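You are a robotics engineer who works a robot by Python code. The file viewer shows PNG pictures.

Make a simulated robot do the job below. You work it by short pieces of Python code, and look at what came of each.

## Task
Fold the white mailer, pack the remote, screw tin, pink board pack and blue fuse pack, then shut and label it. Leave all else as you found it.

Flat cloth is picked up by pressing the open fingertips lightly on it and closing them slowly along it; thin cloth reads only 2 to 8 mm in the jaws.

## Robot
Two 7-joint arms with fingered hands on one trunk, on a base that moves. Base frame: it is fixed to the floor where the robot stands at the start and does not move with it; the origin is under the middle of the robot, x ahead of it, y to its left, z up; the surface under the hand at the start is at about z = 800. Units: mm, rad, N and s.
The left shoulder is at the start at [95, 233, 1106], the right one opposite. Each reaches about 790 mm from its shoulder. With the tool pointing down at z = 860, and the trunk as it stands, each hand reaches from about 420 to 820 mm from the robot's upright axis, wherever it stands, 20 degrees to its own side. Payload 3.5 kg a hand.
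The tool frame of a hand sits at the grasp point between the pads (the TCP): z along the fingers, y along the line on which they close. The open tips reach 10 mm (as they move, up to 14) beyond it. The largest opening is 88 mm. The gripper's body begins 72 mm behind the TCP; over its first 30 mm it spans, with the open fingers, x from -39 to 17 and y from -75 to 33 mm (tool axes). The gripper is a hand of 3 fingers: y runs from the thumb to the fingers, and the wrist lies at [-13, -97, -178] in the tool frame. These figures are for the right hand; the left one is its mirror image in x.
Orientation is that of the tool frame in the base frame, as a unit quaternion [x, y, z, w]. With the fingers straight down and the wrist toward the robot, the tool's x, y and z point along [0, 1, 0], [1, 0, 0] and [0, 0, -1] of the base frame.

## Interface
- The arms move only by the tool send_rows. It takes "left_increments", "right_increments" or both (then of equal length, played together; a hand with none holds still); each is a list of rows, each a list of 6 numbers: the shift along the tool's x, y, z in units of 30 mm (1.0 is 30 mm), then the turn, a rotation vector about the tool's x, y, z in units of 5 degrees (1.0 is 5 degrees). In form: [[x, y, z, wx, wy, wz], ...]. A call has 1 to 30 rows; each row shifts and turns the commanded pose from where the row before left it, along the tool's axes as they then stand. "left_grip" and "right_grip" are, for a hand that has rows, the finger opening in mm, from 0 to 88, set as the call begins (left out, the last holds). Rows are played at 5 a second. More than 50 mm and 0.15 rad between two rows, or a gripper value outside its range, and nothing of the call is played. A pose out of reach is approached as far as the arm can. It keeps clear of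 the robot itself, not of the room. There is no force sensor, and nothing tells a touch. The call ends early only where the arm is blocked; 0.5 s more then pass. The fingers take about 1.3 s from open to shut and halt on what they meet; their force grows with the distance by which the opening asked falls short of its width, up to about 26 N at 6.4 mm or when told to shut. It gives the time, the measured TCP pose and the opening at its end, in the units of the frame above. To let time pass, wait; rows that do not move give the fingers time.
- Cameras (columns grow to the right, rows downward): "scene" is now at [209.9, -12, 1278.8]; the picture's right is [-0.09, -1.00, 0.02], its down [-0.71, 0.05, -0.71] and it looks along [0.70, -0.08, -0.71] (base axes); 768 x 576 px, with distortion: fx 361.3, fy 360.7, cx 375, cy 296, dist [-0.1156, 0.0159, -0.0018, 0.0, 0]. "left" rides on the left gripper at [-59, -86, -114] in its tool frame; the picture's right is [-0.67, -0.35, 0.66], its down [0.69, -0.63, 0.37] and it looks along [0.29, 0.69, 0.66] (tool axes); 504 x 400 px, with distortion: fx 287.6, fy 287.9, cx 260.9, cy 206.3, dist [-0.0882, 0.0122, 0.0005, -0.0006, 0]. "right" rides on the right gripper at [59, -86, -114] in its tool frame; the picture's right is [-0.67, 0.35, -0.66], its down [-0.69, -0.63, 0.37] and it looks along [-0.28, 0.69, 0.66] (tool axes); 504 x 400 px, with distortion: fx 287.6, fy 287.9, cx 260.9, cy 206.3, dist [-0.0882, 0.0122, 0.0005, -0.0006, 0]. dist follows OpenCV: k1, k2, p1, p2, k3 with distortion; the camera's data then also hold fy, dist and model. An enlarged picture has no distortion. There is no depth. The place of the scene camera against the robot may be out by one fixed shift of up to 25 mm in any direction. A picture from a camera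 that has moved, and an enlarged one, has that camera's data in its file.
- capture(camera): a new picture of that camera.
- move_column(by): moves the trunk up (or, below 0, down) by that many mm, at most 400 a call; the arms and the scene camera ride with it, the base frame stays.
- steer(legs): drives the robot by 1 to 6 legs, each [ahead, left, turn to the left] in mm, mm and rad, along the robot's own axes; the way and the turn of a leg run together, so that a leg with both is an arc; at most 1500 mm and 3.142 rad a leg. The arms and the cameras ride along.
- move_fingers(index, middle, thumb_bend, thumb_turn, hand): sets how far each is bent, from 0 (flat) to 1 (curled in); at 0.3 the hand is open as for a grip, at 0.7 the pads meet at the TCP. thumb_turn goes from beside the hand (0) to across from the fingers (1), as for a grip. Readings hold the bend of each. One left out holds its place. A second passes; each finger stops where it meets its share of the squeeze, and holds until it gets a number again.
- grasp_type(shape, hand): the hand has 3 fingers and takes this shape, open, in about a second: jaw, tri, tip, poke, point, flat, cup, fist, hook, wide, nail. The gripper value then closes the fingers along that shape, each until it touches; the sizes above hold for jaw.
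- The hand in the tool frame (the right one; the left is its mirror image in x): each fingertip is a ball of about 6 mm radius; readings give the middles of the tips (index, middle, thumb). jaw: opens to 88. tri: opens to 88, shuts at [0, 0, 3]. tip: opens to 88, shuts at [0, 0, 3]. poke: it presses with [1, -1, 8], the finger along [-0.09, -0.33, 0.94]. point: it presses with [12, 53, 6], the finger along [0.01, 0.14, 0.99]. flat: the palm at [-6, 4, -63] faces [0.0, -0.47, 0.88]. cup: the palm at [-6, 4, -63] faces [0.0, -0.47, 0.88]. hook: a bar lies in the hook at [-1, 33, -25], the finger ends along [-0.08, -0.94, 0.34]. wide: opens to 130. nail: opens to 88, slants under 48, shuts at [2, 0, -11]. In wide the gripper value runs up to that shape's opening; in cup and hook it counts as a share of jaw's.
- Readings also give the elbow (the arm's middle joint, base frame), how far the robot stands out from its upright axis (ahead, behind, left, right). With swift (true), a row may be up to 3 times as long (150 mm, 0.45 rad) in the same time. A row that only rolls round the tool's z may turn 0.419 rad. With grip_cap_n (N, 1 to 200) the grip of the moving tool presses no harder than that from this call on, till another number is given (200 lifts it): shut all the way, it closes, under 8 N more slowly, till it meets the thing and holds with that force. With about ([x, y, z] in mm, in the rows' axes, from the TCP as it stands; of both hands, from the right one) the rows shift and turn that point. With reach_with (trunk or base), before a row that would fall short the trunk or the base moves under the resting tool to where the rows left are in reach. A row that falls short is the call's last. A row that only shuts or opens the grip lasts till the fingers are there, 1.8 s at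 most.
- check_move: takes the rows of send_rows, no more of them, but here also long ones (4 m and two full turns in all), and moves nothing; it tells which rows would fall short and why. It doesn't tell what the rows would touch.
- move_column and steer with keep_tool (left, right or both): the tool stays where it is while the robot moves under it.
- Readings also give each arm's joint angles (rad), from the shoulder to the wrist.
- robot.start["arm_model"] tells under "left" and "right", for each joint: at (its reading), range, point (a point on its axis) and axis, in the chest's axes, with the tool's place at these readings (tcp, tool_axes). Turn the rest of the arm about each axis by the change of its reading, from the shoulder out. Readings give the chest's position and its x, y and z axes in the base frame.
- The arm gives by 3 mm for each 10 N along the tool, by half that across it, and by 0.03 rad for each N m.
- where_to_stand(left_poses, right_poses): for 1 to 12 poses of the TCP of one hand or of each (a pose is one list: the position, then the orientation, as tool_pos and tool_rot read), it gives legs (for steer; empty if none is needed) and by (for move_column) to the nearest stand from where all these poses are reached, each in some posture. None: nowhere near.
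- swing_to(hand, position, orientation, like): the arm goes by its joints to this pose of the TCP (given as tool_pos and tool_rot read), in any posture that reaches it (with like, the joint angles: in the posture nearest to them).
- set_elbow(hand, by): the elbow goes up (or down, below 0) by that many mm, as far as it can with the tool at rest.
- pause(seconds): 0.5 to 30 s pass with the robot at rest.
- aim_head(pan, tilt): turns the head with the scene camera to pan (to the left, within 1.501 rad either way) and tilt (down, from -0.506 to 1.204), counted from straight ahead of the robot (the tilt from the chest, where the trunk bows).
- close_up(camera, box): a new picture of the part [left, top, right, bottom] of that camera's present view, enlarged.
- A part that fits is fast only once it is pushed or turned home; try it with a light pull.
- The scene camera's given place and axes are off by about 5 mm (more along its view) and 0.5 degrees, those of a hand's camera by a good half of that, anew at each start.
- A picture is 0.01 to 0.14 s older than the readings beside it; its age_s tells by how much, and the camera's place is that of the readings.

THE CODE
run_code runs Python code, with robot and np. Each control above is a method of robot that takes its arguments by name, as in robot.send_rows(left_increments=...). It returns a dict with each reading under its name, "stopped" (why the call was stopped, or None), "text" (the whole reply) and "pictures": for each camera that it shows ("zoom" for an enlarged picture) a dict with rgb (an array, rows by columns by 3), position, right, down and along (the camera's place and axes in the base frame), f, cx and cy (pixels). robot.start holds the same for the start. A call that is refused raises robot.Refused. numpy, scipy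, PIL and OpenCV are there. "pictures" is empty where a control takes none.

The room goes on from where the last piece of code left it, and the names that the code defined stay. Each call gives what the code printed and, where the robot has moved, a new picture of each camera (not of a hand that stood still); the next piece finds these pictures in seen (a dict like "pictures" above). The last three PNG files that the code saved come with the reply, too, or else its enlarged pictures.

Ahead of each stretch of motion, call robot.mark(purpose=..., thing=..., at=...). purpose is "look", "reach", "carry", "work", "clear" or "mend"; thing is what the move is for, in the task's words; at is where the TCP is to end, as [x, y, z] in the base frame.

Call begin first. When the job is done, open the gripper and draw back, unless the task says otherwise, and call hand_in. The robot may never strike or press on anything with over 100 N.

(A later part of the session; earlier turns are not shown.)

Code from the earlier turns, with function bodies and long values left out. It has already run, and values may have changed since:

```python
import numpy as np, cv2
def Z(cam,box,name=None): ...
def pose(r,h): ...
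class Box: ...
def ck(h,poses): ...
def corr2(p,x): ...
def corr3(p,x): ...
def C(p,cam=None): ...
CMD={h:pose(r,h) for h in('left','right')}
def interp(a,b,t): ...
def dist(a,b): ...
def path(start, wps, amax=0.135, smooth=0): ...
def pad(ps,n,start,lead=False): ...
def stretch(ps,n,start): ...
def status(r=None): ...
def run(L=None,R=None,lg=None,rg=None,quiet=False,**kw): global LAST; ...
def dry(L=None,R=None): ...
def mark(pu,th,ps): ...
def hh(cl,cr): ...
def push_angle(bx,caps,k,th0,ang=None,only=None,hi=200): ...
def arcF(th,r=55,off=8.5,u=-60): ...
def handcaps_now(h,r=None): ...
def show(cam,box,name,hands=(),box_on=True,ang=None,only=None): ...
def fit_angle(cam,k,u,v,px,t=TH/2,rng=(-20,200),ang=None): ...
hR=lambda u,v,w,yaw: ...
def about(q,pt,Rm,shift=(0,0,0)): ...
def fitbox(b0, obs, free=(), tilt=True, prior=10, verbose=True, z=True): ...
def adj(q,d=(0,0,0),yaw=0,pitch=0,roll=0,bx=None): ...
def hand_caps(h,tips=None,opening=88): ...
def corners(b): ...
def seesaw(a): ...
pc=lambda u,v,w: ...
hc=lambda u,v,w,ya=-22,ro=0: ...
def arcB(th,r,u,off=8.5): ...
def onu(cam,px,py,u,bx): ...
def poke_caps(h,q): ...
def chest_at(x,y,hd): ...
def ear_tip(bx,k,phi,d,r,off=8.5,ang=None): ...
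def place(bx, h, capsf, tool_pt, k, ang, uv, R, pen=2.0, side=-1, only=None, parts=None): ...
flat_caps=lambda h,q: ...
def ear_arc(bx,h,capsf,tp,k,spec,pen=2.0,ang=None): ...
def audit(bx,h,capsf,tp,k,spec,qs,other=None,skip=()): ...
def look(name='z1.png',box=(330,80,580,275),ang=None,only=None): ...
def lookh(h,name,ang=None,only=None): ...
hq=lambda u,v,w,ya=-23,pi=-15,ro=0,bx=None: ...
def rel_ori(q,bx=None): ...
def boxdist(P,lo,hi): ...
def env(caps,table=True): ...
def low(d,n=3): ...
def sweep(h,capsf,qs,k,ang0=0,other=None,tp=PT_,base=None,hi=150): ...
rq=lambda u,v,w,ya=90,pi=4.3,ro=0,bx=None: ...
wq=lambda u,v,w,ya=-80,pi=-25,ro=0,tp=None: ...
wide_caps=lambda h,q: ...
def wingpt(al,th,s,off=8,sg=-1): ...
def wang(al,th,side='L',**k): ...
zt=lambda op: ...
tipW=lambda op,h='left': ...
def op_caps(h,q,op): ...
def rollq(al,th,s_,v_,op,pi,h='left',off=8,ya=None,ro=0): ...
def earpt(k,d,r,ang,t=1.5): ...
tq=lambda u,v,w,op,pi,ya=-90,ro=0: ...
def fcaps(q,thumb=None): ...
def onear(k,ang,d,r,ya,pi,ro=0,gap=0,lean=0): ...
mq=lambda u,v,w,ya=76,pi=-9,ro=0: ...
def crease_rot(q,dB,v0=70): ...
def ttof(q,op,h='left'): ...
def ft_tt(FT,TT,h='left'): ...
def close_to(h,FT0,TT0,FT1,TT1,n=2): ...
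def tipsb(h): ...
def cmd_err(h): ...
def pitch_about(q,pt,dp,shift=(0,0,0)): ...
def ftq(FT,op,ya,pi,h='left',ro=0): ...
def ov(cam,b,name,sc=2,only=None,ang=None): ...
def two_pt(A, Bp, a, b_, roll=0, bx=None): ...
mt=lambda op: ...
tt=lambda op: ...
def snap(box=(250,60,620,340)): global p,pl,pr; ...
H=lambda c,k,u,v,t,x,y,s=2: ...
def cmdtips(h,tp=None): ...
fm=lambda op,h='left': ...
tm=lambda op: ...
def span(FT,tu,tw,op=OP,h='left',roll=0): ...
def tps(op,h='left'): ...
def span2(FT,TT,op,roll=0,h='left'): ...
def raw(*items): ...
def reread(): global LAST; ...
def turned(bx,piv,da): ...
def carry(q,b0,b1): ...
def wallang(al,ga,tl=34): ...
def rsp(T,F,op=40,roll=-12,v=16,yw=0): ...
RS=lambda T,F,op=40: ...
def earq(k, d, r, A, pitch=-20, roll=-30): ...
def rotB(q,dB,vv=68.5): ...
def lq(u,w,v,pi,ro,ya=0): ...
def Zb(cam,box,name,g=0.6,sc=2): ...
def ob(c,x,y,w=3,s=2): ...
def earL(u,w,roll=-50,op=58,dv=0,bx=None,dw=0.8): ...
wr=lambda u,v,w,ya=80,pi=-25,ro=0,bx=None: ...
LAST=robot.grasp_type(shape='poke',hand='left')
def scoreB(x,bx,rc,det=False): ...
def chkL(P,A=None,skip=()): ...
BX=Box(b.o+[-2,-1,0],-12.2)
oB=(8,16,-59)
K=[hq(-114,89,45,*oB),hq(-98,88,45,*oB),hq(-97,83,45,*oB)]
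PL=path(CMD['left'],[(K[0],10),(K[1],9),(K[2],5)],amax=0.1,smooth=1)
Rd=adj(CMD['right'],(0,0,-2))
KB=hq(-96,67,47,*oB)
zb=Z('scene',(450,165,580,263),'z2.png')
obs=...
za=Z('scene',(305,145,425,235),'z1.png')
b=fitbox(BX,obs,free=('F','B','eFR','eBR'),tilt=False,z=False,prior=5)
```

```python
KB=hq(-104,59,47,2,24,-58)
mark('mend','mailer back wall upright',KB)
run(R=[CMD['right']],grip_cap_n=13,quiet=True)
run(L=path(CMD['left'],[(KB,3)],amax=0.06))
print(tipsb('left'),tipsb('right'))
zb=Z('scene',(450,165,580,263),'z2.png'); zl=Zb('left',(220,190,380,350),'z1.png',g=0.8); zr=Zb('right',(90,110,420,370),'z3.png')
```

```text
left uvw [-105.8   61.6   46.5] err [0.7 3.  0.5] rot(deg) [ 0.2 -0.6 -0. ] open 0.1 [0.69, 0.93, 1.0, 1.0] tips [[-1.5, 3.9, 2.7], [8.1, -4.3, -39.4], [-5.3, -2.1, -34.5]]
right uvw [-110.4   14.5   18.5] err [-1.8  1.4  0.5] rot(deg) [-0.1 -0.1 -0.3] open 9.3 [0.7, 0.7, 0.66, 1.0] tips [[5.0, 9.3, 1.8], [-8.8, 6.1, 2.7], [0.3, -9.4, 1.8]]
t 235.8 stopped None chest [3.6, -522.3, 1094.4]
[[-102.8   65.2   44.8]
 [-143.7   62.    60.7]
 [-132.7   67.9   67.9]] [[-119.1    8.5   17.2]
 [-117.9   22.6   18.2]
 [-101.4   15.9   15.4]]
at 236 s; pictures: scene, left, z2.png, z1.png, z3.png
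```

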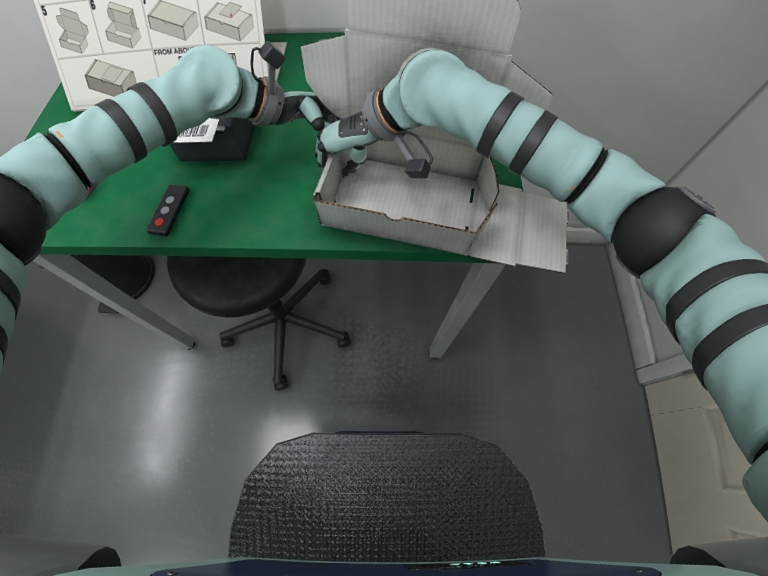

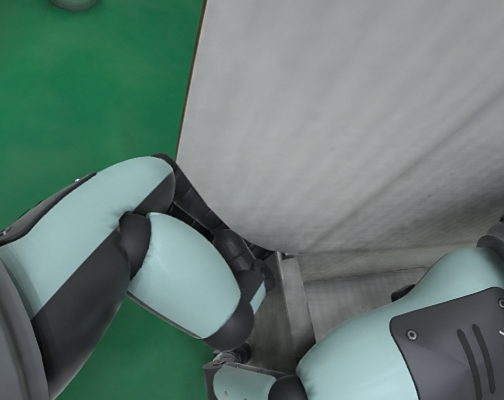

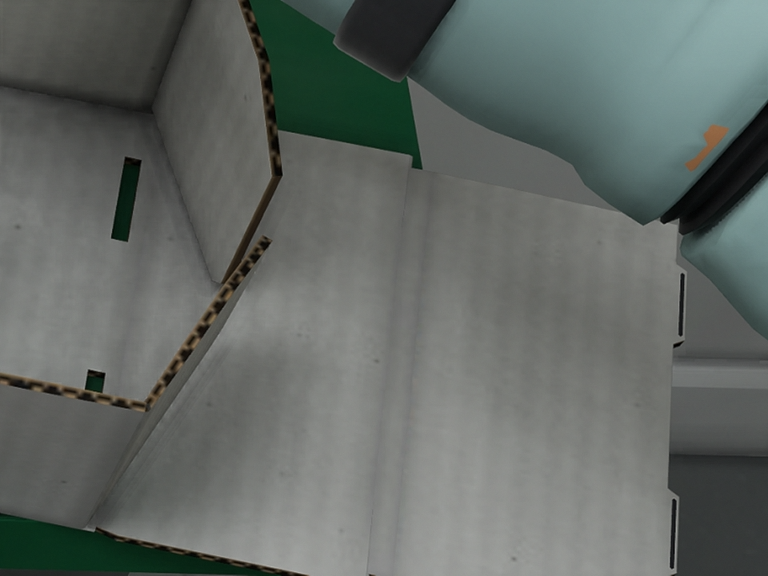

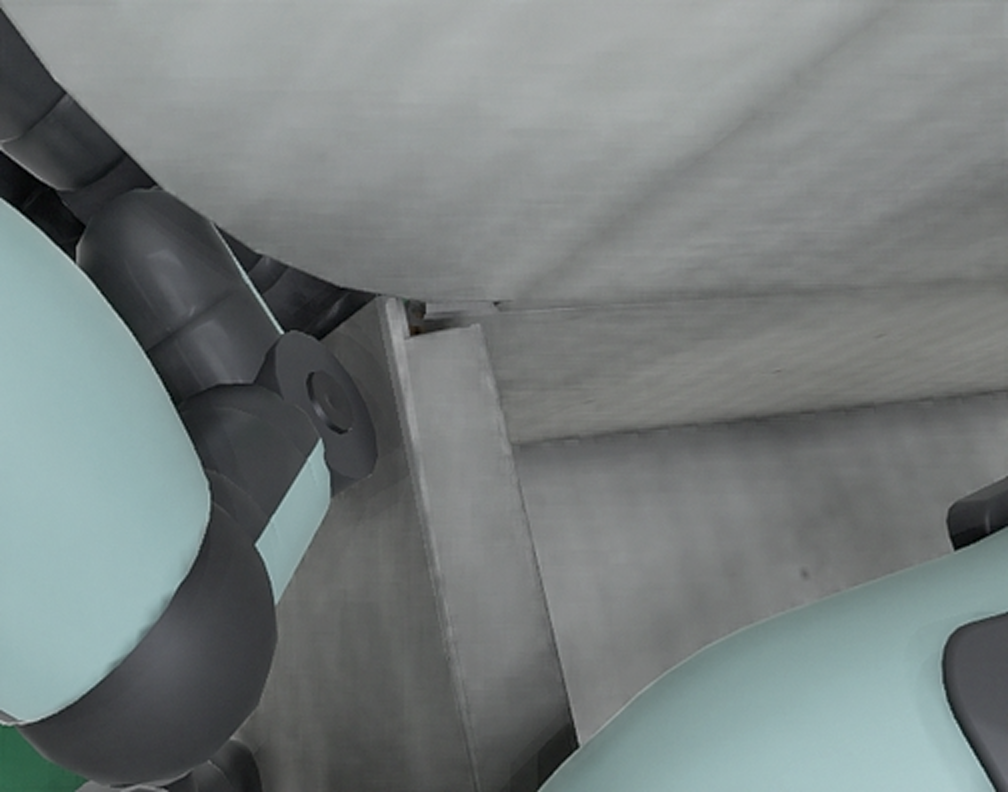

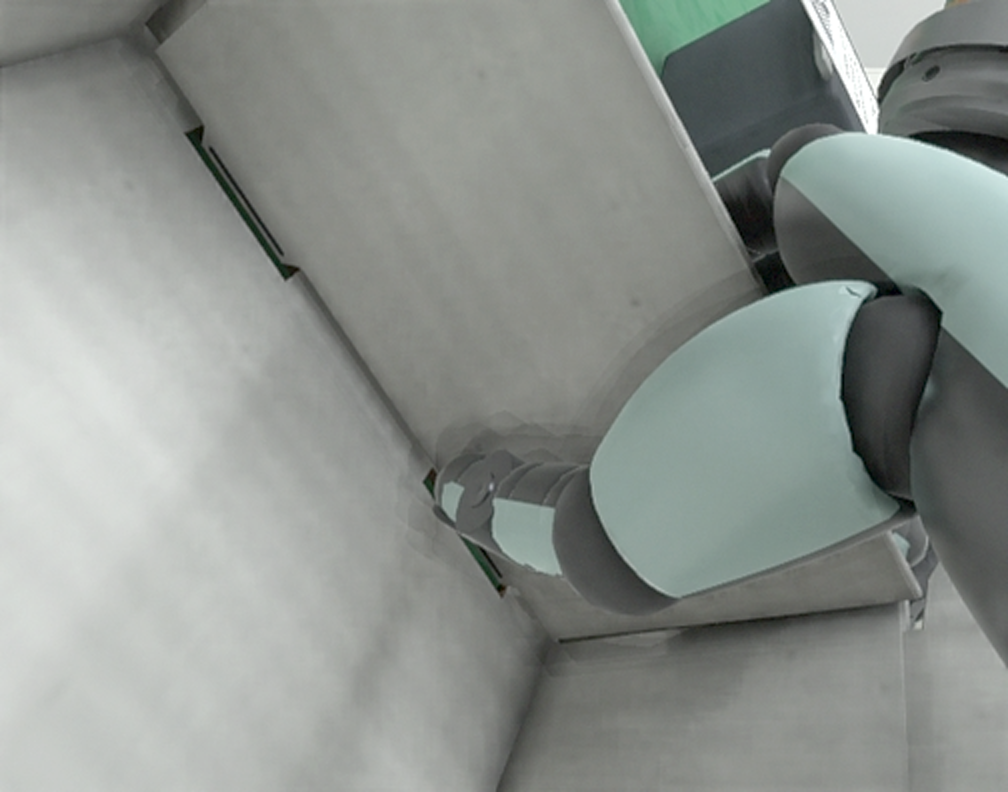

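```python
run(R=[CMD['right']],grip_cap_n=200)
zb=Z('scene',(450,165,580,263),'z2.png'); za=Z('scene',(305,145,425,235),'z1.png'); zr=Zb('right',(90,110,420,370),'z3.png')
```

```text
left uvw [-105.8   61.2   46.6] err [0.7 2.6 0.6] rot(deg) [ 0.2 -0.4  0.1] open 0.1 [0.7, 0.93, 1.0, 1.0] tips [[-0.6, 1.2, 2.6], [8.1, -4.3, -39.4], [-5.3, -2.1, -34.5]]
right uvw [-110.2   14.1   18.9] err [-1.6  0.9  0.9] rot(deg) [-0.1 -0.1 -0.3] open 5.8 [0.7, 0.7, 0.66, 1.0] tips [[5.4, 8.2, 1.8], [-11.7, 6.2, 3.2], [1.2, -8.5, 1.9]]
t 236.5 stopped None chest [3.2, -522.4, 1094.4]
at 236 s; pictures: scene, right, z2.png, z1.png, z3.png
```

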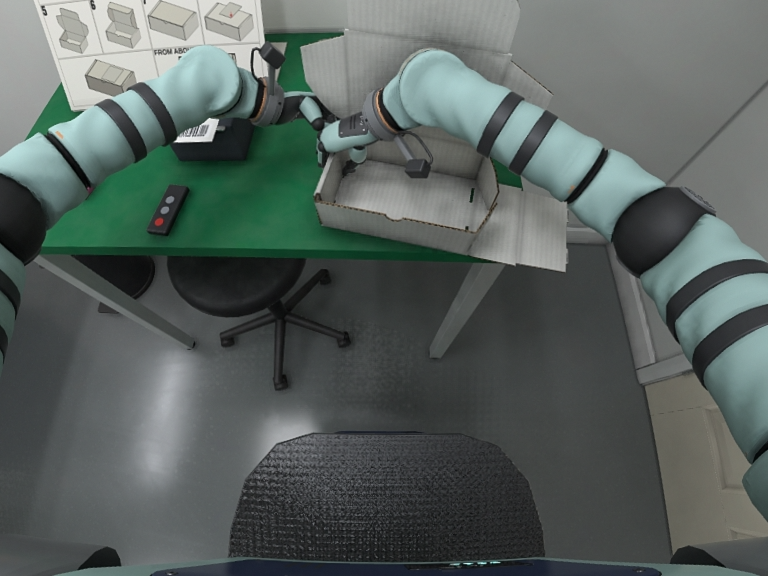

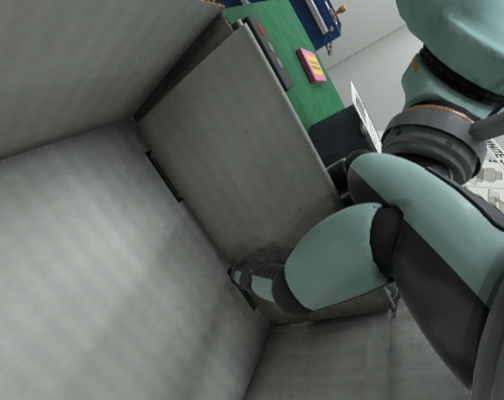

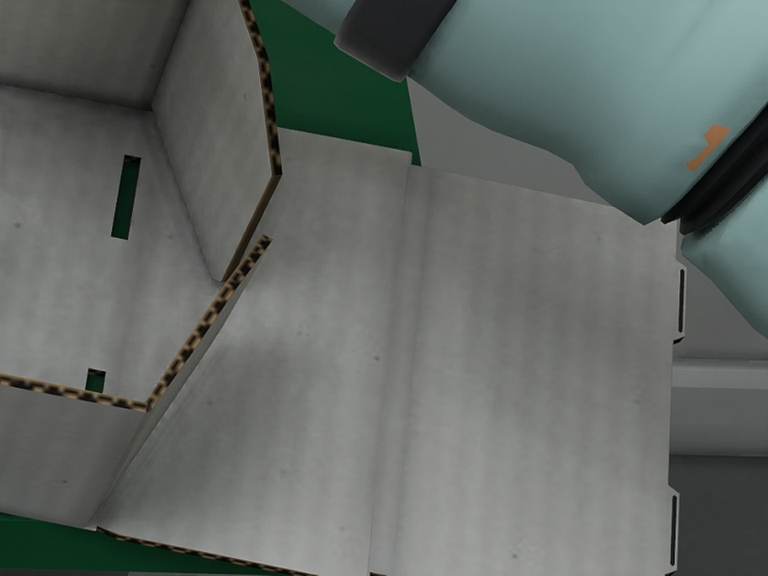

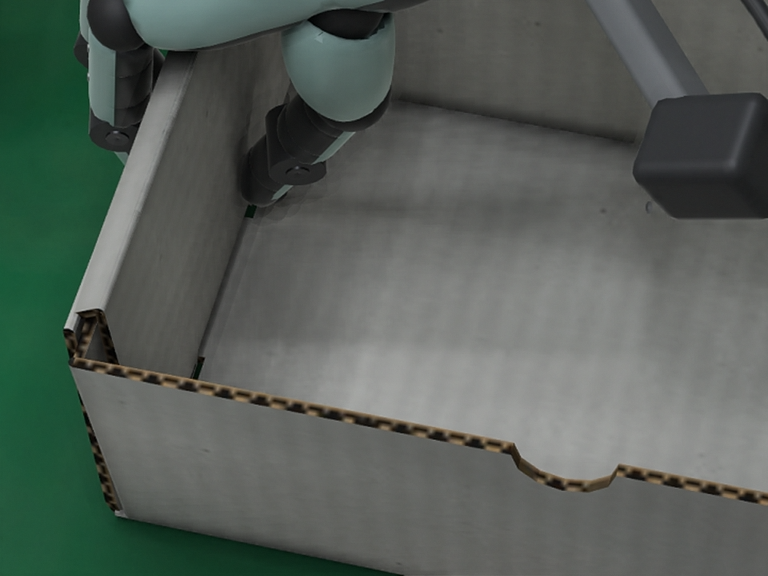

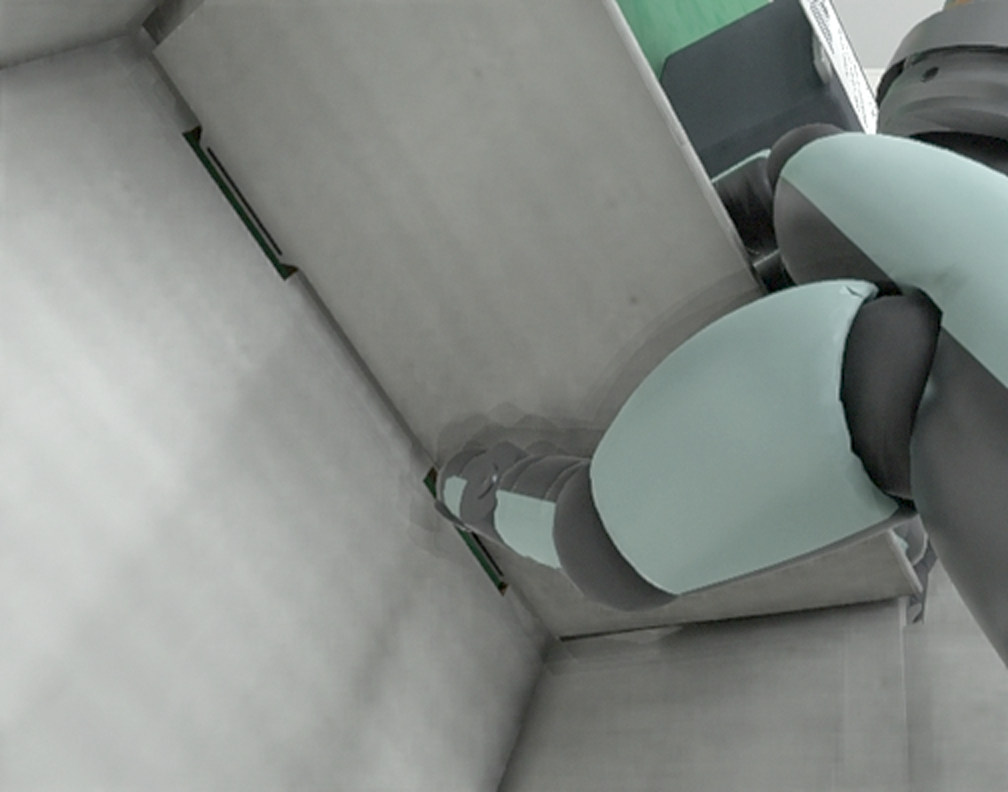

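```python
obs=[H(za,'F',-105,-138,1.5,72,363,1),H(za,'oL',-108,-70.5,0,119,514,1),H(za,'oL',-177,-70.5,1.5,69,331,1),H(za,'base',-102,22.3,3,249,218,1),H(za,'base',-102,-22.3,3,202,358,1),
H(zb,'F',105,-138,1.5,147,407,1),H(zb,'base',102,51,3,133,156,1),H(zb,'base',102,22.3,3,119,239,1),H(zb,'base',102,-22.3,3,97,369,1),H(zb,'oR',178.8,70.3,1.5,411,153,1),H(zb,'eFR',170.3,-120.5,1.5,267,238,1),H(zb,'eBR',170.3,77,1.5,225,279,1),H(zb,'eBR',170.3,120.5,1.5,279,174,1),H(zb,'oR',108,-70.3,3,96,526,1)]
b=fitbox(BX,obs,free=('F','B','eFR','eBR'),tilt=False,z=False,prior=8)
BX=Box(b.w(0,-3,0),b.hd); BX.ang=dict(b.ang); print(tipsb('left'),tipsb('right'),rel_ori(CMD['left']))
POKE=np.array([[-2.2,-0.1,1.6],[8.1,-4.3,-39.4],[-5.2,-2.7,-33.9]]); PT_=POKE[0].copy(); rc=handcaps_now('right')
o0=tuple(rel_ori(CMD['left']))
oF=(12,-32,-12)
K=[hq(-104,79,46,*o0),hq(-126,82,47,8,20,-56),hq(-152,50,62,12,12,-50),hq(-160,-10,70,14,-4,-40),hq(-146,-70,66,14,-20,-26),hq(-112,-98,60,12,-30,-15),hq(-88,-90,58,*oF)]
PL=path(CMD['left'],[(K[0],12),(K[1],16),(K[2],26),(K[3],34),(K[4],34),(K[5],28),(K[6],14)],smooth=1)
chkL(PL); print(ck('left',PL))
```

```text
o [ 504.3 -558.3  801. ] rel [-4.9 -9.1  0. ] hd -13.7 tilt [0. 0. 0.] {'oL': 88.5, 'tL': 62.0, 'iL': 119.5, 'F': 82.8, 'B': 89.9, 'eBR': 66.0, 'eFR': 68.1, 'lid': -3.0, 'dR': 22.0, 'oR': 0.0, 'eFL': 90.0, 'eBL': 90.0}
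res [2.4 0.5 1.2 0.3 0.3 0.1 0.8 0.3 0.3 2.2 0.2 0.5 0.5 0.6]
[[-100.3   71.6   45.3]
 [-140.6   70.    60.9]
 [-129.8   76.2   68.1]] [[-113.3   16.9   17.4]
 [-114.2   34.1   18.6]
 [ -97.7   24.    15.7]] [  3.5  24.  -58. ]
   [-108.    77.    46.5] [('B', -0.3, 'idxtip'), ('oL', 0.0, 'idxtip')] [('disp', 22.2, 'wrist')] (18.2, 'thumb', 'mid')
   [-120.7   77.8   48.1] [('oL', 5.9, 'idxtip'), ('eBL', 9.6, 'idxtip')] [('disp', 22.2, 'wrist')] (22.1, 'thumb', 'mid')
   [-136.1   67.8   53.5] [('oL', 18.7, 'idxtip'), ('eBL', 23.1, 'idxtip')] [('disp', 26.5, 'wrist')] (23.8, 'thumb', 'mid')
   [-148.5   49.5   60.3] [('dL', 30.8, 'idx'), ('oL', 30.9, 'idxtip')] [('disp', 34.8, 'palm')] (16.2, 'idxtip', 'mid')
   [-154.9   26.7   65. ] [('oL', 37.3, 'idxtip'), ('tL', 38.4, 'idxtip')] [('disp', 36.6, 'palm')] (12.8, 'idxtip', 'mid')
   [-157.3    2.8   67.8] [('oL', 39.6, 'idxtip'), ('tL', 40.5, 'idxtip')] [('disp', 45.9, 'palm')] (18.5, 'idxtip', 'idx')
   [-156.5  -20.2   68.7] [('oL', 38.7, 'idxtip'), ('tL', 39.6, 'idxtip')] [('table', 62.2, 'idxtip')] (28.3, 'idxtip', 'idx')
   [-152.5  -42.2   67.8] [('oL', 34.8, 'idxtip'), ('tL', 35.6, 'idxtip')] [('table', 61.3, 'idxtip')] (42.6, 'idx', 'idx')
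   [-145.1  -62.6   66.1] [('oL', 27.4, 'idxtip'), ('tL', 28.6, 'idxtip')] [('table', 59.6, 'idxtip')] (56.6, 'idx', 'idx')
   [-132.1  -80.1   63.6] [('oL', 16.6, 'idxtip'), ('eFL', 19.2, 'idxtip')] [('table', 57.1, 'idxtip')] (67.1, 'idx', 'palm')
   [-116.   -91.5   61. ] [('F', 10.0, 'idx'), ('eFL', 10.2, 'idx')] [('table', 54.5, 'idxtip')] (74.8, 'midpip', 'palm')
   [-101.3  -93.6   59.2] [('F', 5.9, 'idx'), ('eFL', 7.7, 'idx')] [('table', 52.7, 'idxtip')] (75.3, 'midpip', 'palm')
   [-88. -90.  58.] [('F', 2.4, 'idx'), ('eFL', 10.7, 'idx')] [('table', 51.5, 'idxtip')] (72.3, 'midpip', 'palm')
every row is in reach
at 236 s; pictures: scene
```

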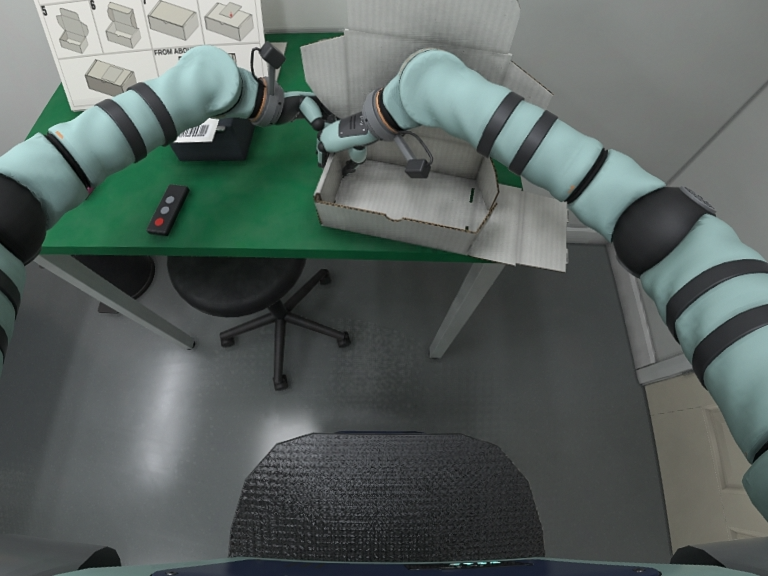

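```python
oF=(12,-40,-12)
K=[hq(-103,78,46,*o0),hq(-126,82,47,8,20,-56),hq(-152,50,62,12,12,-50),hq(-160,-10,70,14,-4,-40),hq(-148,-74,66,14,-22,-26),hq(-114,-104,60,12,-36,-15),hq(-90,-94,58,*oF)]
PL=[K[0]]+path(K[0],[(K[1],16),(K[2],26),(K[3],34),(K[4],34),(K[5],28),(K[6],14)],smooth=1)
KF=hq(-82,-74,58,*oF)
PL+=path(K[6],[(KF,5)])
print(ck('left',PL),len(PL))
mark('mend','mailer front wall upright',KF)
run(L=PL)
print(tipsb('left'),tipsb('right'))
zb=Z('scene',(450,165,580,263),'z2.png'); za=Z('scene',(305,145,425,235),'z1.png'); zr=Zb('right',(90,0,420,370),'z3.png')
```

```text
every row is in reach 19
left uvw [-83.6 -76.9  58.5] err [ 0.7 -1.8 -0.4] rot(deg) [-0.3 -0.3 -0.3] open 0.1 [0.72, 0.93, 1.0, 1.0] tips [[-2.1, -3.9, 0.8], [8.1, -4.3, -39.4], [-5.2, -3.2, -35.0]]
right uvw [-104.4   25.5   17.6] err [-0.2  3.  -0.4] rot(deg) [ 0.2 -0.4 -0.7] open 6.3 [0.71, 0.7, 0.65, 1.0] tips [[4.0, 6.0, 0.7], [-9.6, 4.9, 3.4], [-3.0, -10.2, 1.4]]
t 240.8 stopped None chest [3.6, -521.7, 1095.3]
[[ -80.9  -79.2   55.8]
 [ -94.1 -106.5   84.1]
 [ -80.8 -101.8   83.7]] [[-109.8   20.7   17. ]
 [-111.1   34.5   16.6]
 [ -95.1   30.3   15.4]]
at 241 s; pictures: scene, right, left, z2.png, z1.png, z3.png
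```

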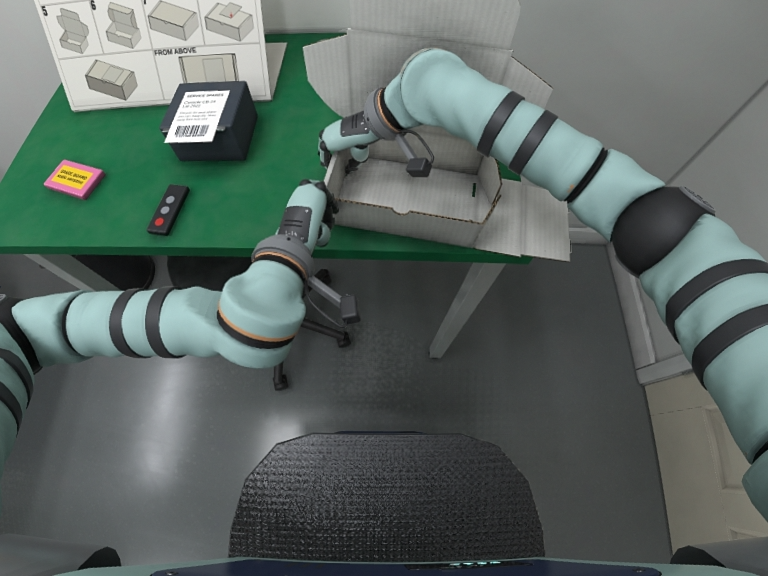

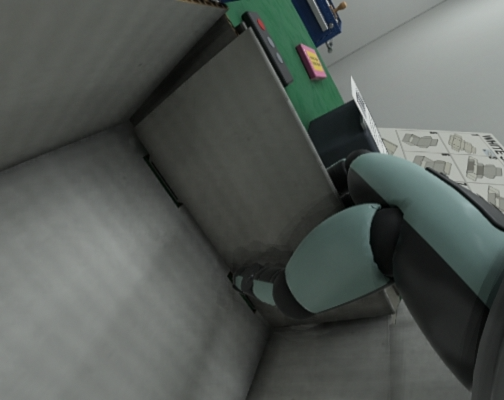

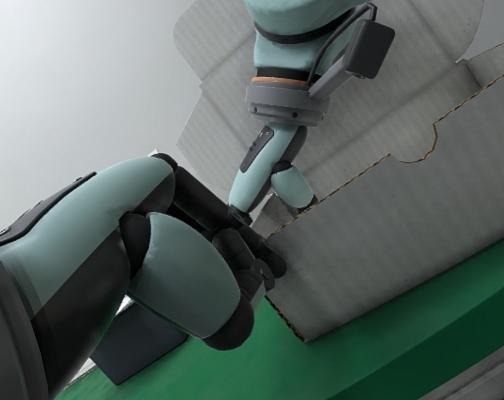

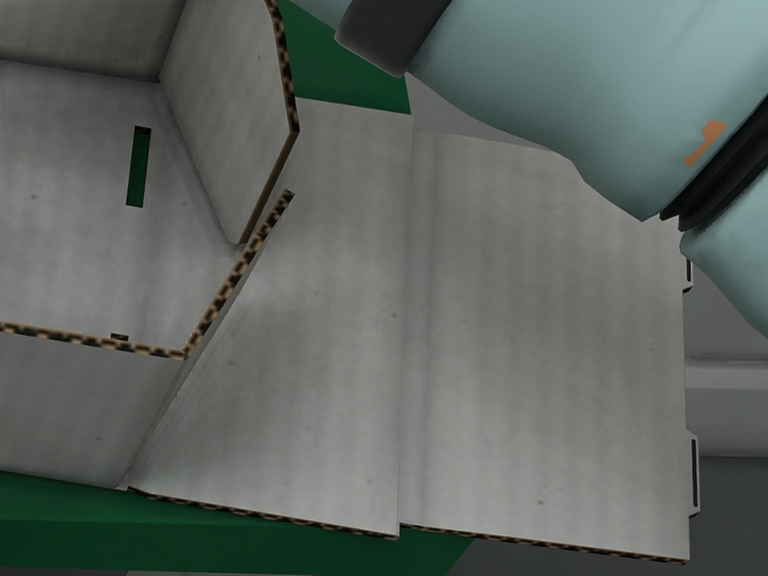

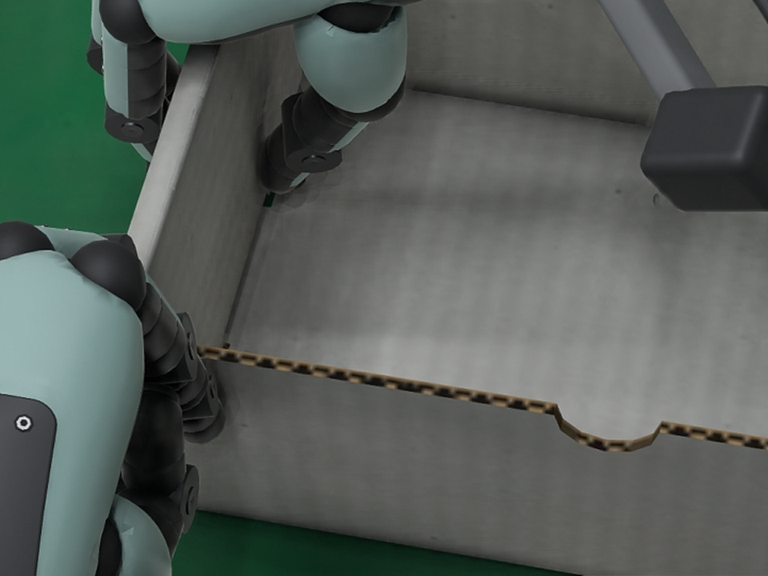

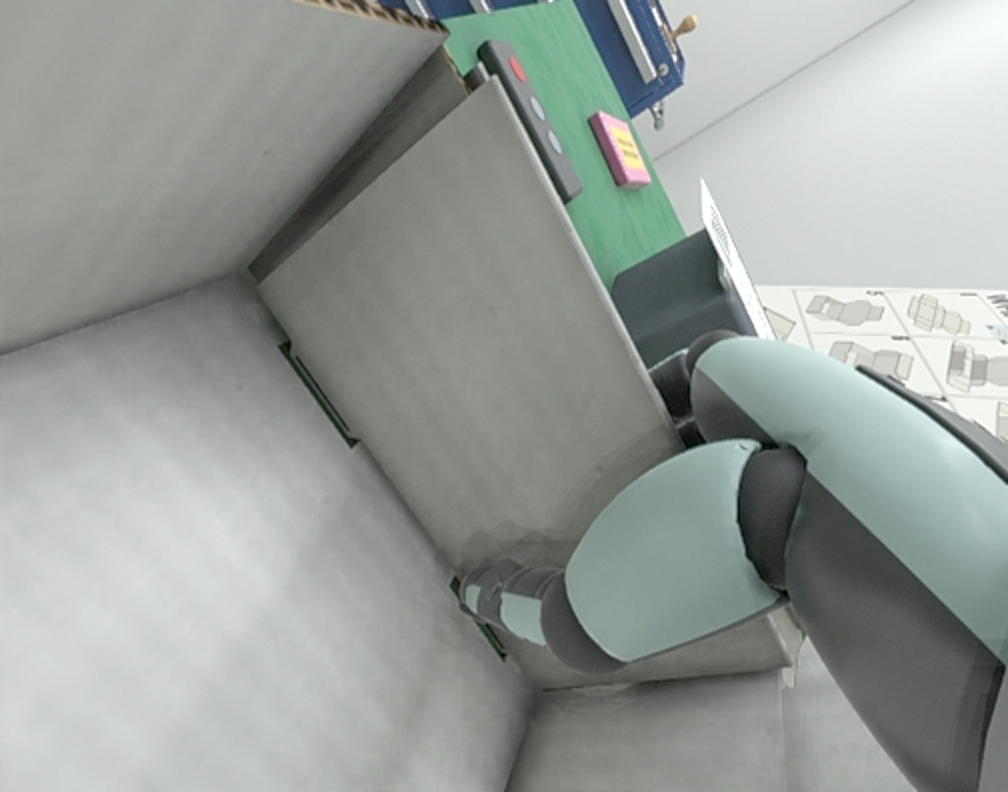

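```python
KF=hq(-73,-63,60,*oF)
mark('mend','mailer front wall upright',KF)
run(L=path(CMD['left'],[(KF,4)]))
print(tipsb('left'),tipsb('right'))
zb=Z('scene',(450,150,580,248),'z2.png'); za=Z('scene',(305,145,425,235),'z1.png'); zr=Zb('right',(90,0,420,370),'z3.png')
```

```text
left uvw [-73.6 -65.8  60.3] err [ 1.7 -1.7 -0.6] rot(deg) [-0.3 -0.3 -0.3] open 0.1 [0.72, 0.93, 1.0, 1.0] tips [[-2.0, -1.2, 1.5], [8.1, -4.3, -39.4], [-5.2, -3.2, -35.0]]
right uvw [-104.2   26.    18.1] err [-0.   3.5  0.1] rot(deg) [ 0.3 -0.3 -0.7] open 6.0 [0.71, 0.7, 0.65, 1.0] tips [[4.2, 5.0, 0.5], [-9.6, 4.9, 3.4], [-2.6, -10.8, 2.1]]
t 242.0 stopped None chest [3.5, -522.0, 1095.3]
[[-71.3 -65.6  58.7]
 [-84.  -95.4  85.9]
 [-70.8 -90.7  85.5]] [[-108.6   21.2   17.5]
 [-111.    35.1   17.1]
 [ -94.4   30.7   15.1]]
at 242 s; pictures: scene, left, z2.png, z1.png, z3.png
```

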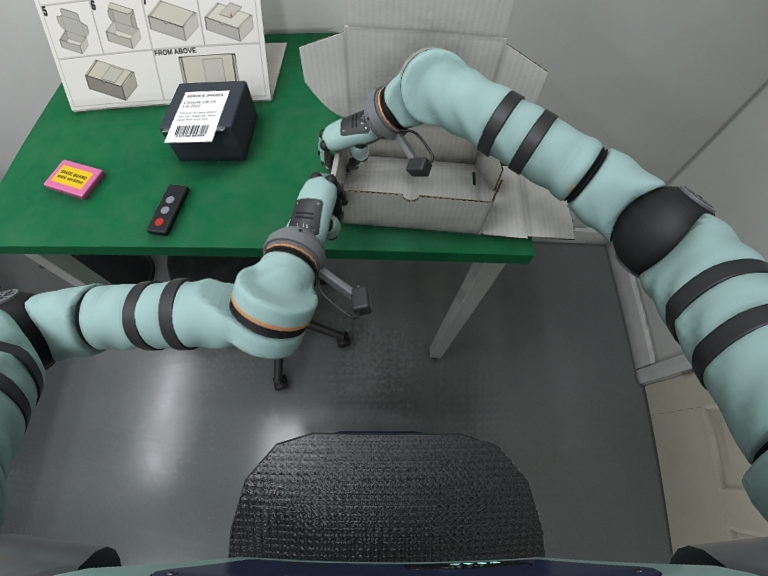

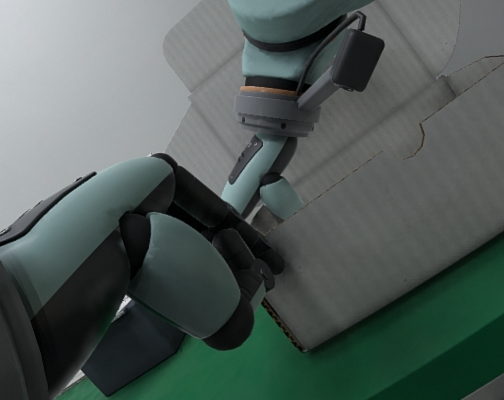

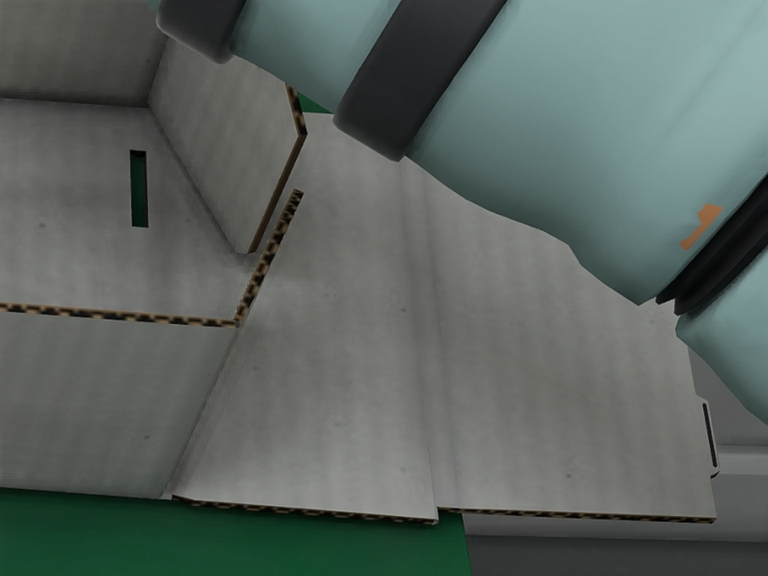

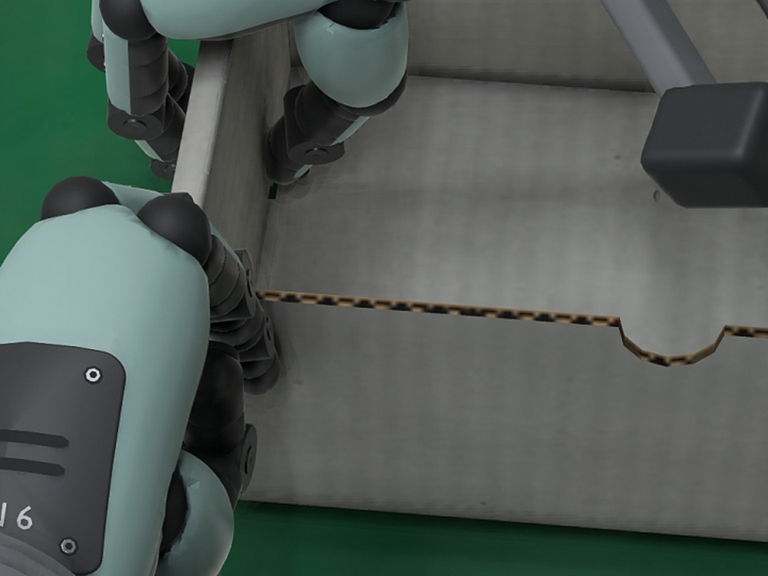

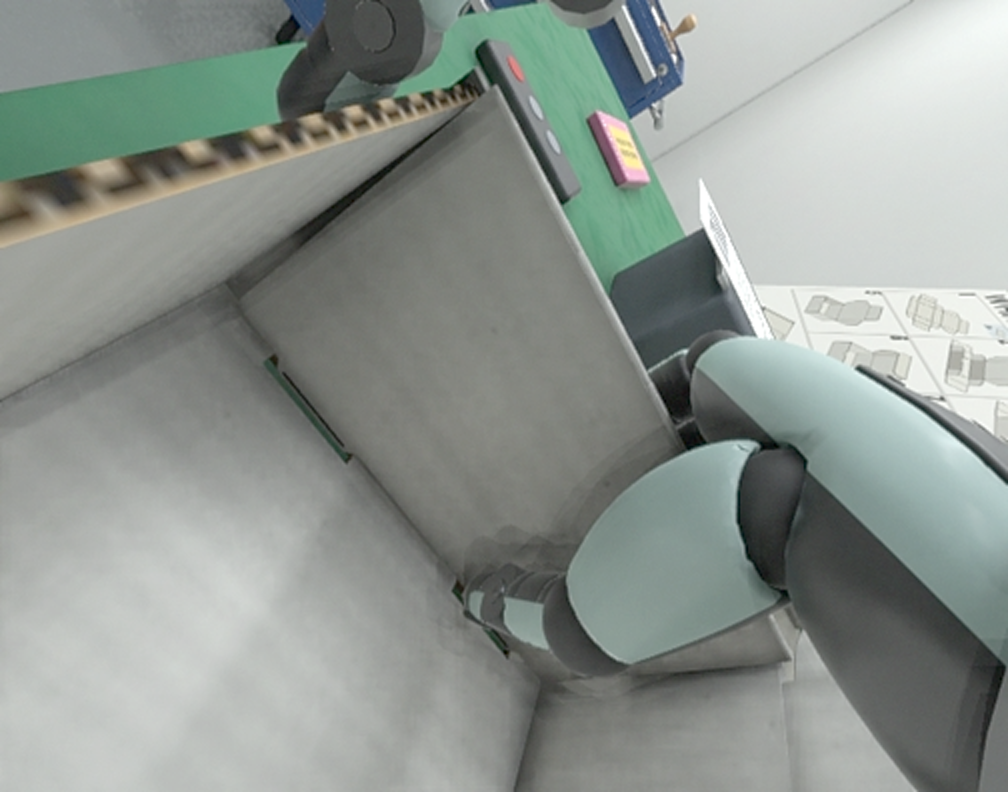

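```python
obs=[H(za,'base',-102,22.3,3,273,198,1),
H(zb,'F',105,-138,1.5,236,324,1),H(zb,'base',102,51,3,138,150,1),H(zb,'base',102,22.3,3,141,227,1),H(zb,'oR',178.8,-70.3,1.5,437,522,1),H(zb,'iR',251.6,-63.3,1.5,716,520,1),H(zb,'eFR',170.3,-120.5,1.5,299,191,1),H(zb,'eBR',170.3,77,1.5,252,252,1),H(zb,'eBR',170.3,120.5,1.5,303,134,1),H(zb,'oR',108,-70.3,3,173,495,1)]
b=fitbox(BX,obs,free=('F','B','eFR','eBR'),tilt=False,z=False,prior=8)
BX=Box(b.w(0,-3,0),b.hd); BX.ang=dict(b.ang); print(tipsb('left'),tipsb('right'),rel_ori(CMD['left']))
rc=handcaps_now('right')
oT=(6,-19,-5)
c0=BX.b(CMD['left'][0]+CMD['left'][1]@PT_); print(c0)
K=[adj(CMD['left'],(-1,-12,5)),hq(-94,-82,88,5,-30,-9),hq(-101,-56,93,*oT),hq(-101.5,-40,87,*oT)]
PL=[K[0]]+path(K[0],[(K[1],18),(K[2],16),(K[3],9)],smooth=1)
chkL(PL+[hq(-101.5,-40,72,*oT)]); print(ck('left',PL))
```

```text
o [ 524.3 -570.6  801. ] rel [ 7.2 25.4  0. ] hd -5.5 tilt [0. 0. 0.] {'oL': 88.5, 'tL': 62.0, 'iL': 119.5, 'F': 93.8, 'B': 88.8, 'eBR': 67.0, 'eFR': 67.5, 'lid': -3.0, 'dR': 22.0, 'oR': 0.0, 'eFL': 90.0, 'eBL': 90.0}
res [0.8 0.5 1.3 1.  0.4 2.3 3.  0.7 0.3 0.8]
[[ -90.7  -75.8   58.7]
 [-107.5 -103.5   85.9]
 [ -93.7 -100.8   85.5]] [[-115.2   15.4   17.5]
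 [-115.5   29.5   17.1]
 [ -99.8   22.8   15.1]] [  3.8 -40.  -12. ]
[-92. -73.  60.]
   [-93. -85.  65.] [('F', 11.2, 'idxtip'), ('tL', 13.5, 'idx')] [('table', 58.5, 'idxtip')] (65.8, 'midpip', 'palm')
   [-93.8 -82.3  77.9] [('F', 10.9, 'idxtip'), ('iL', 11.8, 'idxtip')] [('table', 71.4, 'idxtip')] (61.6, 'midpip', 'palm')
   [-95.6 -75.9  86.9] [('tL', 10.7, 'idxtip'), ('iL', 10.9, 'idxtip')] [('table', 80.4, 'idxtip')] (54.9, 'midpip', 'palm')
   [-98.3 -65.5  90.9] [('tL', 10.3, 'idxtip'), ('iL', 10.9, 'idxtip')] [('table', 84.4, 'idxtip')] (44.5, 'midpip', 'palm')
   [-100.5  -55.1   91.4] [('tL', 10.1, 'idxtip'), ('iL', 11.0, 'idxtip')] [('table', 84.9, 'idxtip')] (34.4, 'midpip', 'palm')
   [-101.3  -47.    89.6] [('tL', 8.2, 'idxtip'), ('iL', 9.2, 'idxtip')] [('table', 83.1, 'idxtip')] (26.3, 'idx', 'palm')
   [-101.5  -40.    87. ] [('tL', 5.6, 'idxtip'), ('iL', 6.6, 'idxtip')] [('table', 80.5, 'idxtip')] (18.9, 'idx', 'palm')
   [-101.5  -40.    72. ] [('iL', -5.8, 'idxtip'), ('tL', -4.9, 'idxtip')] [('table', 65.5, 'idxtip')] (12.7, 'midpip', 'palm')
every row is in reach
at 242 s; pictures: scene
```

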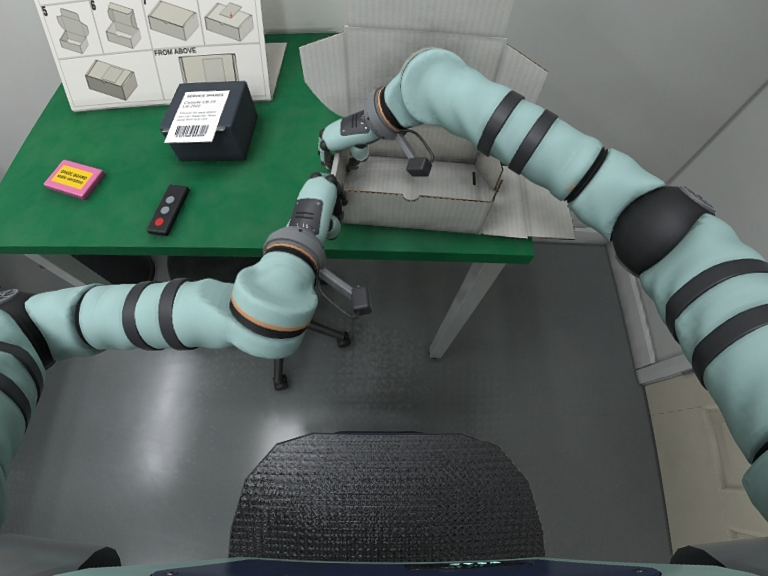

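```python
BX=Box(BX.w(-2,0,0),BX.hd); BX.ang=dict(b.ang)
K=[adj(CMD['left'],(-1,-12,5)),hq(-92,-82,88,5,-30,-9),hq(-100,-56,92,*oT),hq(-101,-42,84.5,*oT)]
PL=[K[0]]+path(K[0],[(K[1],18),(K[2],16),(K[3],9)],smooth=1)
mark('reach','mailer left inner wall top',K[3])
run(L=PL)
print(tipsb('left'),tipsb('right'))
zl=Zb('left',(220,200,380,360),'z1.png',g=0.8); zr=Zb('right',(190,0,350,140),'z2.png'); zb=Z('scene',(450,150,580,248),'z3.png')
```

```text
left uvw [-105.4  -41.    82.9] err [-2.2  1.6 -3. ] rot(deg) [ 0.2 -0.2 -0.1] open 0.1 [0.71, 0.93, 1.0, 1.0] tips [[-2.0, 0.5, 2.9], [8.1, -4.3, -39.4], [-5.2, -3.2, -35.0]]
right uvw [-108.6   18.6   17.5] err [ 0.1  2.6 -0.5] rot(deg) [ 0.1 -0.3 -0.5] open 6.0 [0.71, 0.7, 0.65, 1.0] tips [[5.5, 4.4, 0.8], [-9.6, 4.9, 3.4], [-2.1, -10.9, 1.7]]
t 244.4 stopped None chest [4.0, -521.9, 1094.6]
[[-103.3  -39.5   80.5]
 [-115.3  -58.8  117.9]
 [-102.   -55.4  115.2]] [[-113.    13.2   16.4]
 [-114.    28.5   16.5]
 [ -98.    21.3   14.7]]
at 244 s; pictures: scene, left, z1.png, z2.png, z3.png
```

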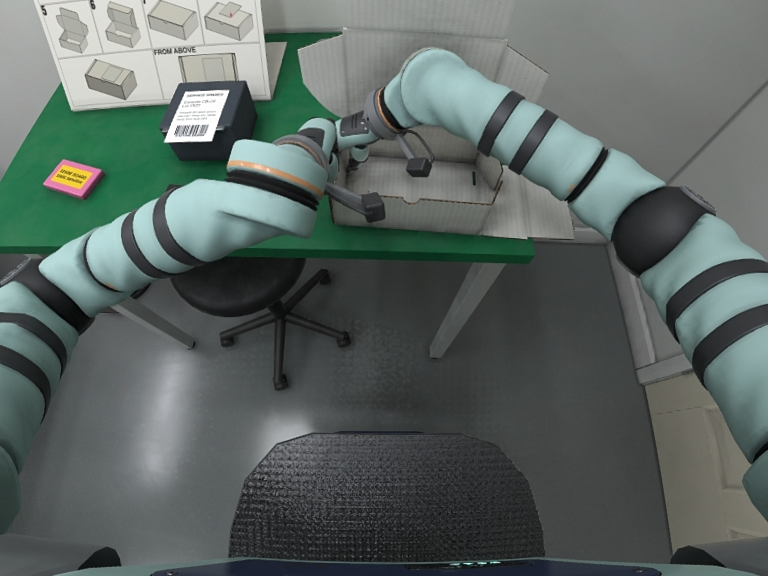

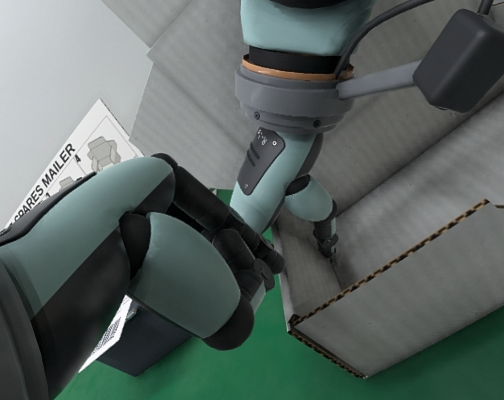

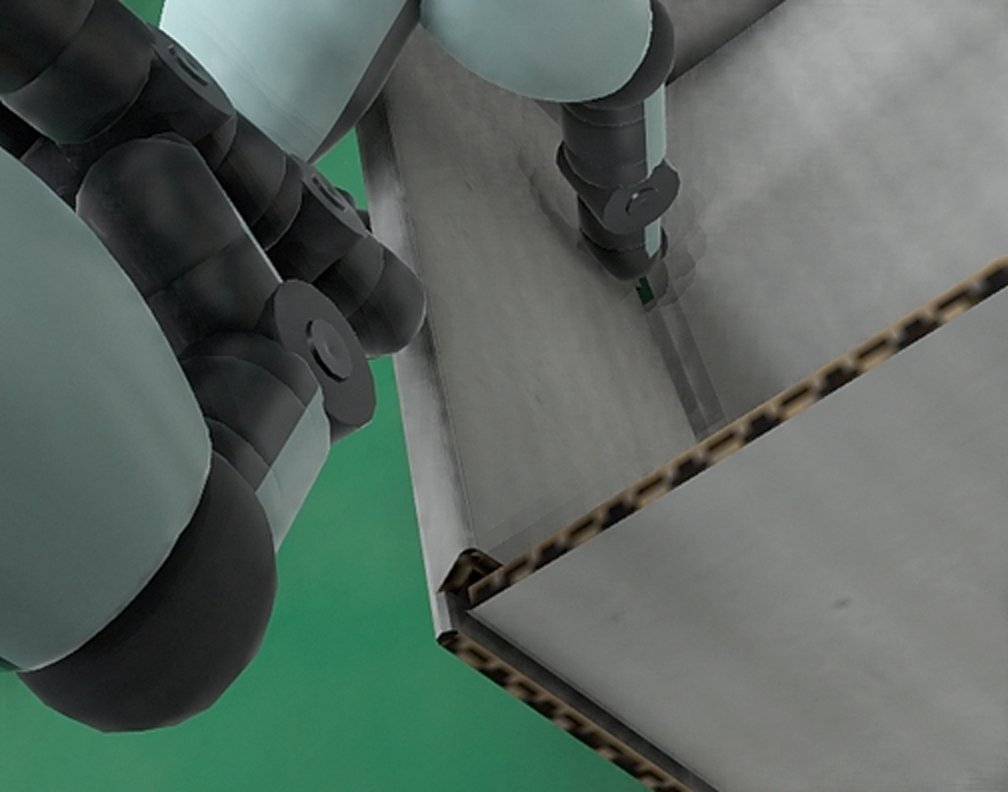

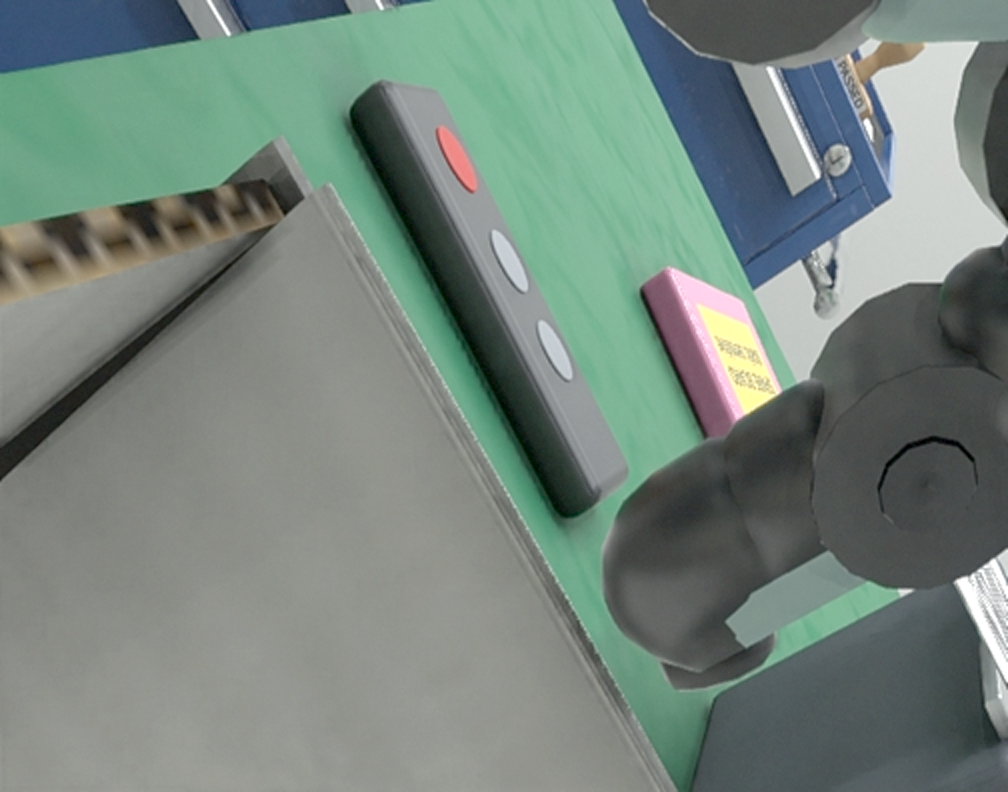

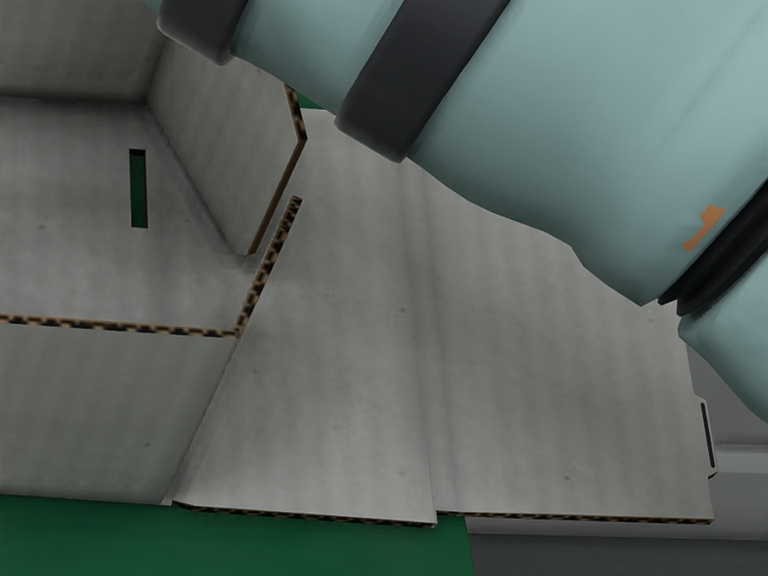

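```python
Lp=adj(CMD['left'],(2.8,-1,-1)); Lq=adj(Lp,(0,0,-14))
mark('work','mailer left inner wall: press tabs home',Lq)
run(L=[Lp]+path(Lp,[(Lq,3.5)]))
print(tipsb('left'),tipsb('right'))
zr=Zb('right',(130,155,190,220),'z1.png',sc=2); zr2=Zb('right',(215,255,275,320),'z2.png',sc=2); zl=Zb('left',(220,200,380,360),'z3.png',g=0.8)
```

```text
left uvw [-99.7 -44.9  79.6] err [ 0.7 -1.3  8.7] rot(deg) [ 1.1 -0.2 -0.2] open 0.1 [0.7, 0.93, 1.0, 1.0] tips [[-1.5, 1.8, 3.9], [8.1, -4.3, -39.4], [-5.2, -3.2, -35.0]]
right uvw [-108.3   19.5   16.9] err [ 0.4  3.4 -1.1] rot(deg) [ 0.1 -0.3 -0.5] open 5.9 [0.71, 0.7, 0.65, 1.0] tips [[5.5, 4.4, 0.8], [-9.6, 4.9, 3.4], [-2.1, -10.9, 1.7]]
t 245.7 stopped None chest [0.0, -522.2, 1094.0]
[[ -98.2  -41.8   76.7]
 [-109.6  -63.2  114.3]
 [ -96.3  -59.7  111.7]] [[-112.7   14.1   15.8]
 [-113.7   29.4   15.9]
 [ -97.7   22.2   14.1]]
at 246 s; pictures: scene, left, z1.png, z2.png, z3.png
```

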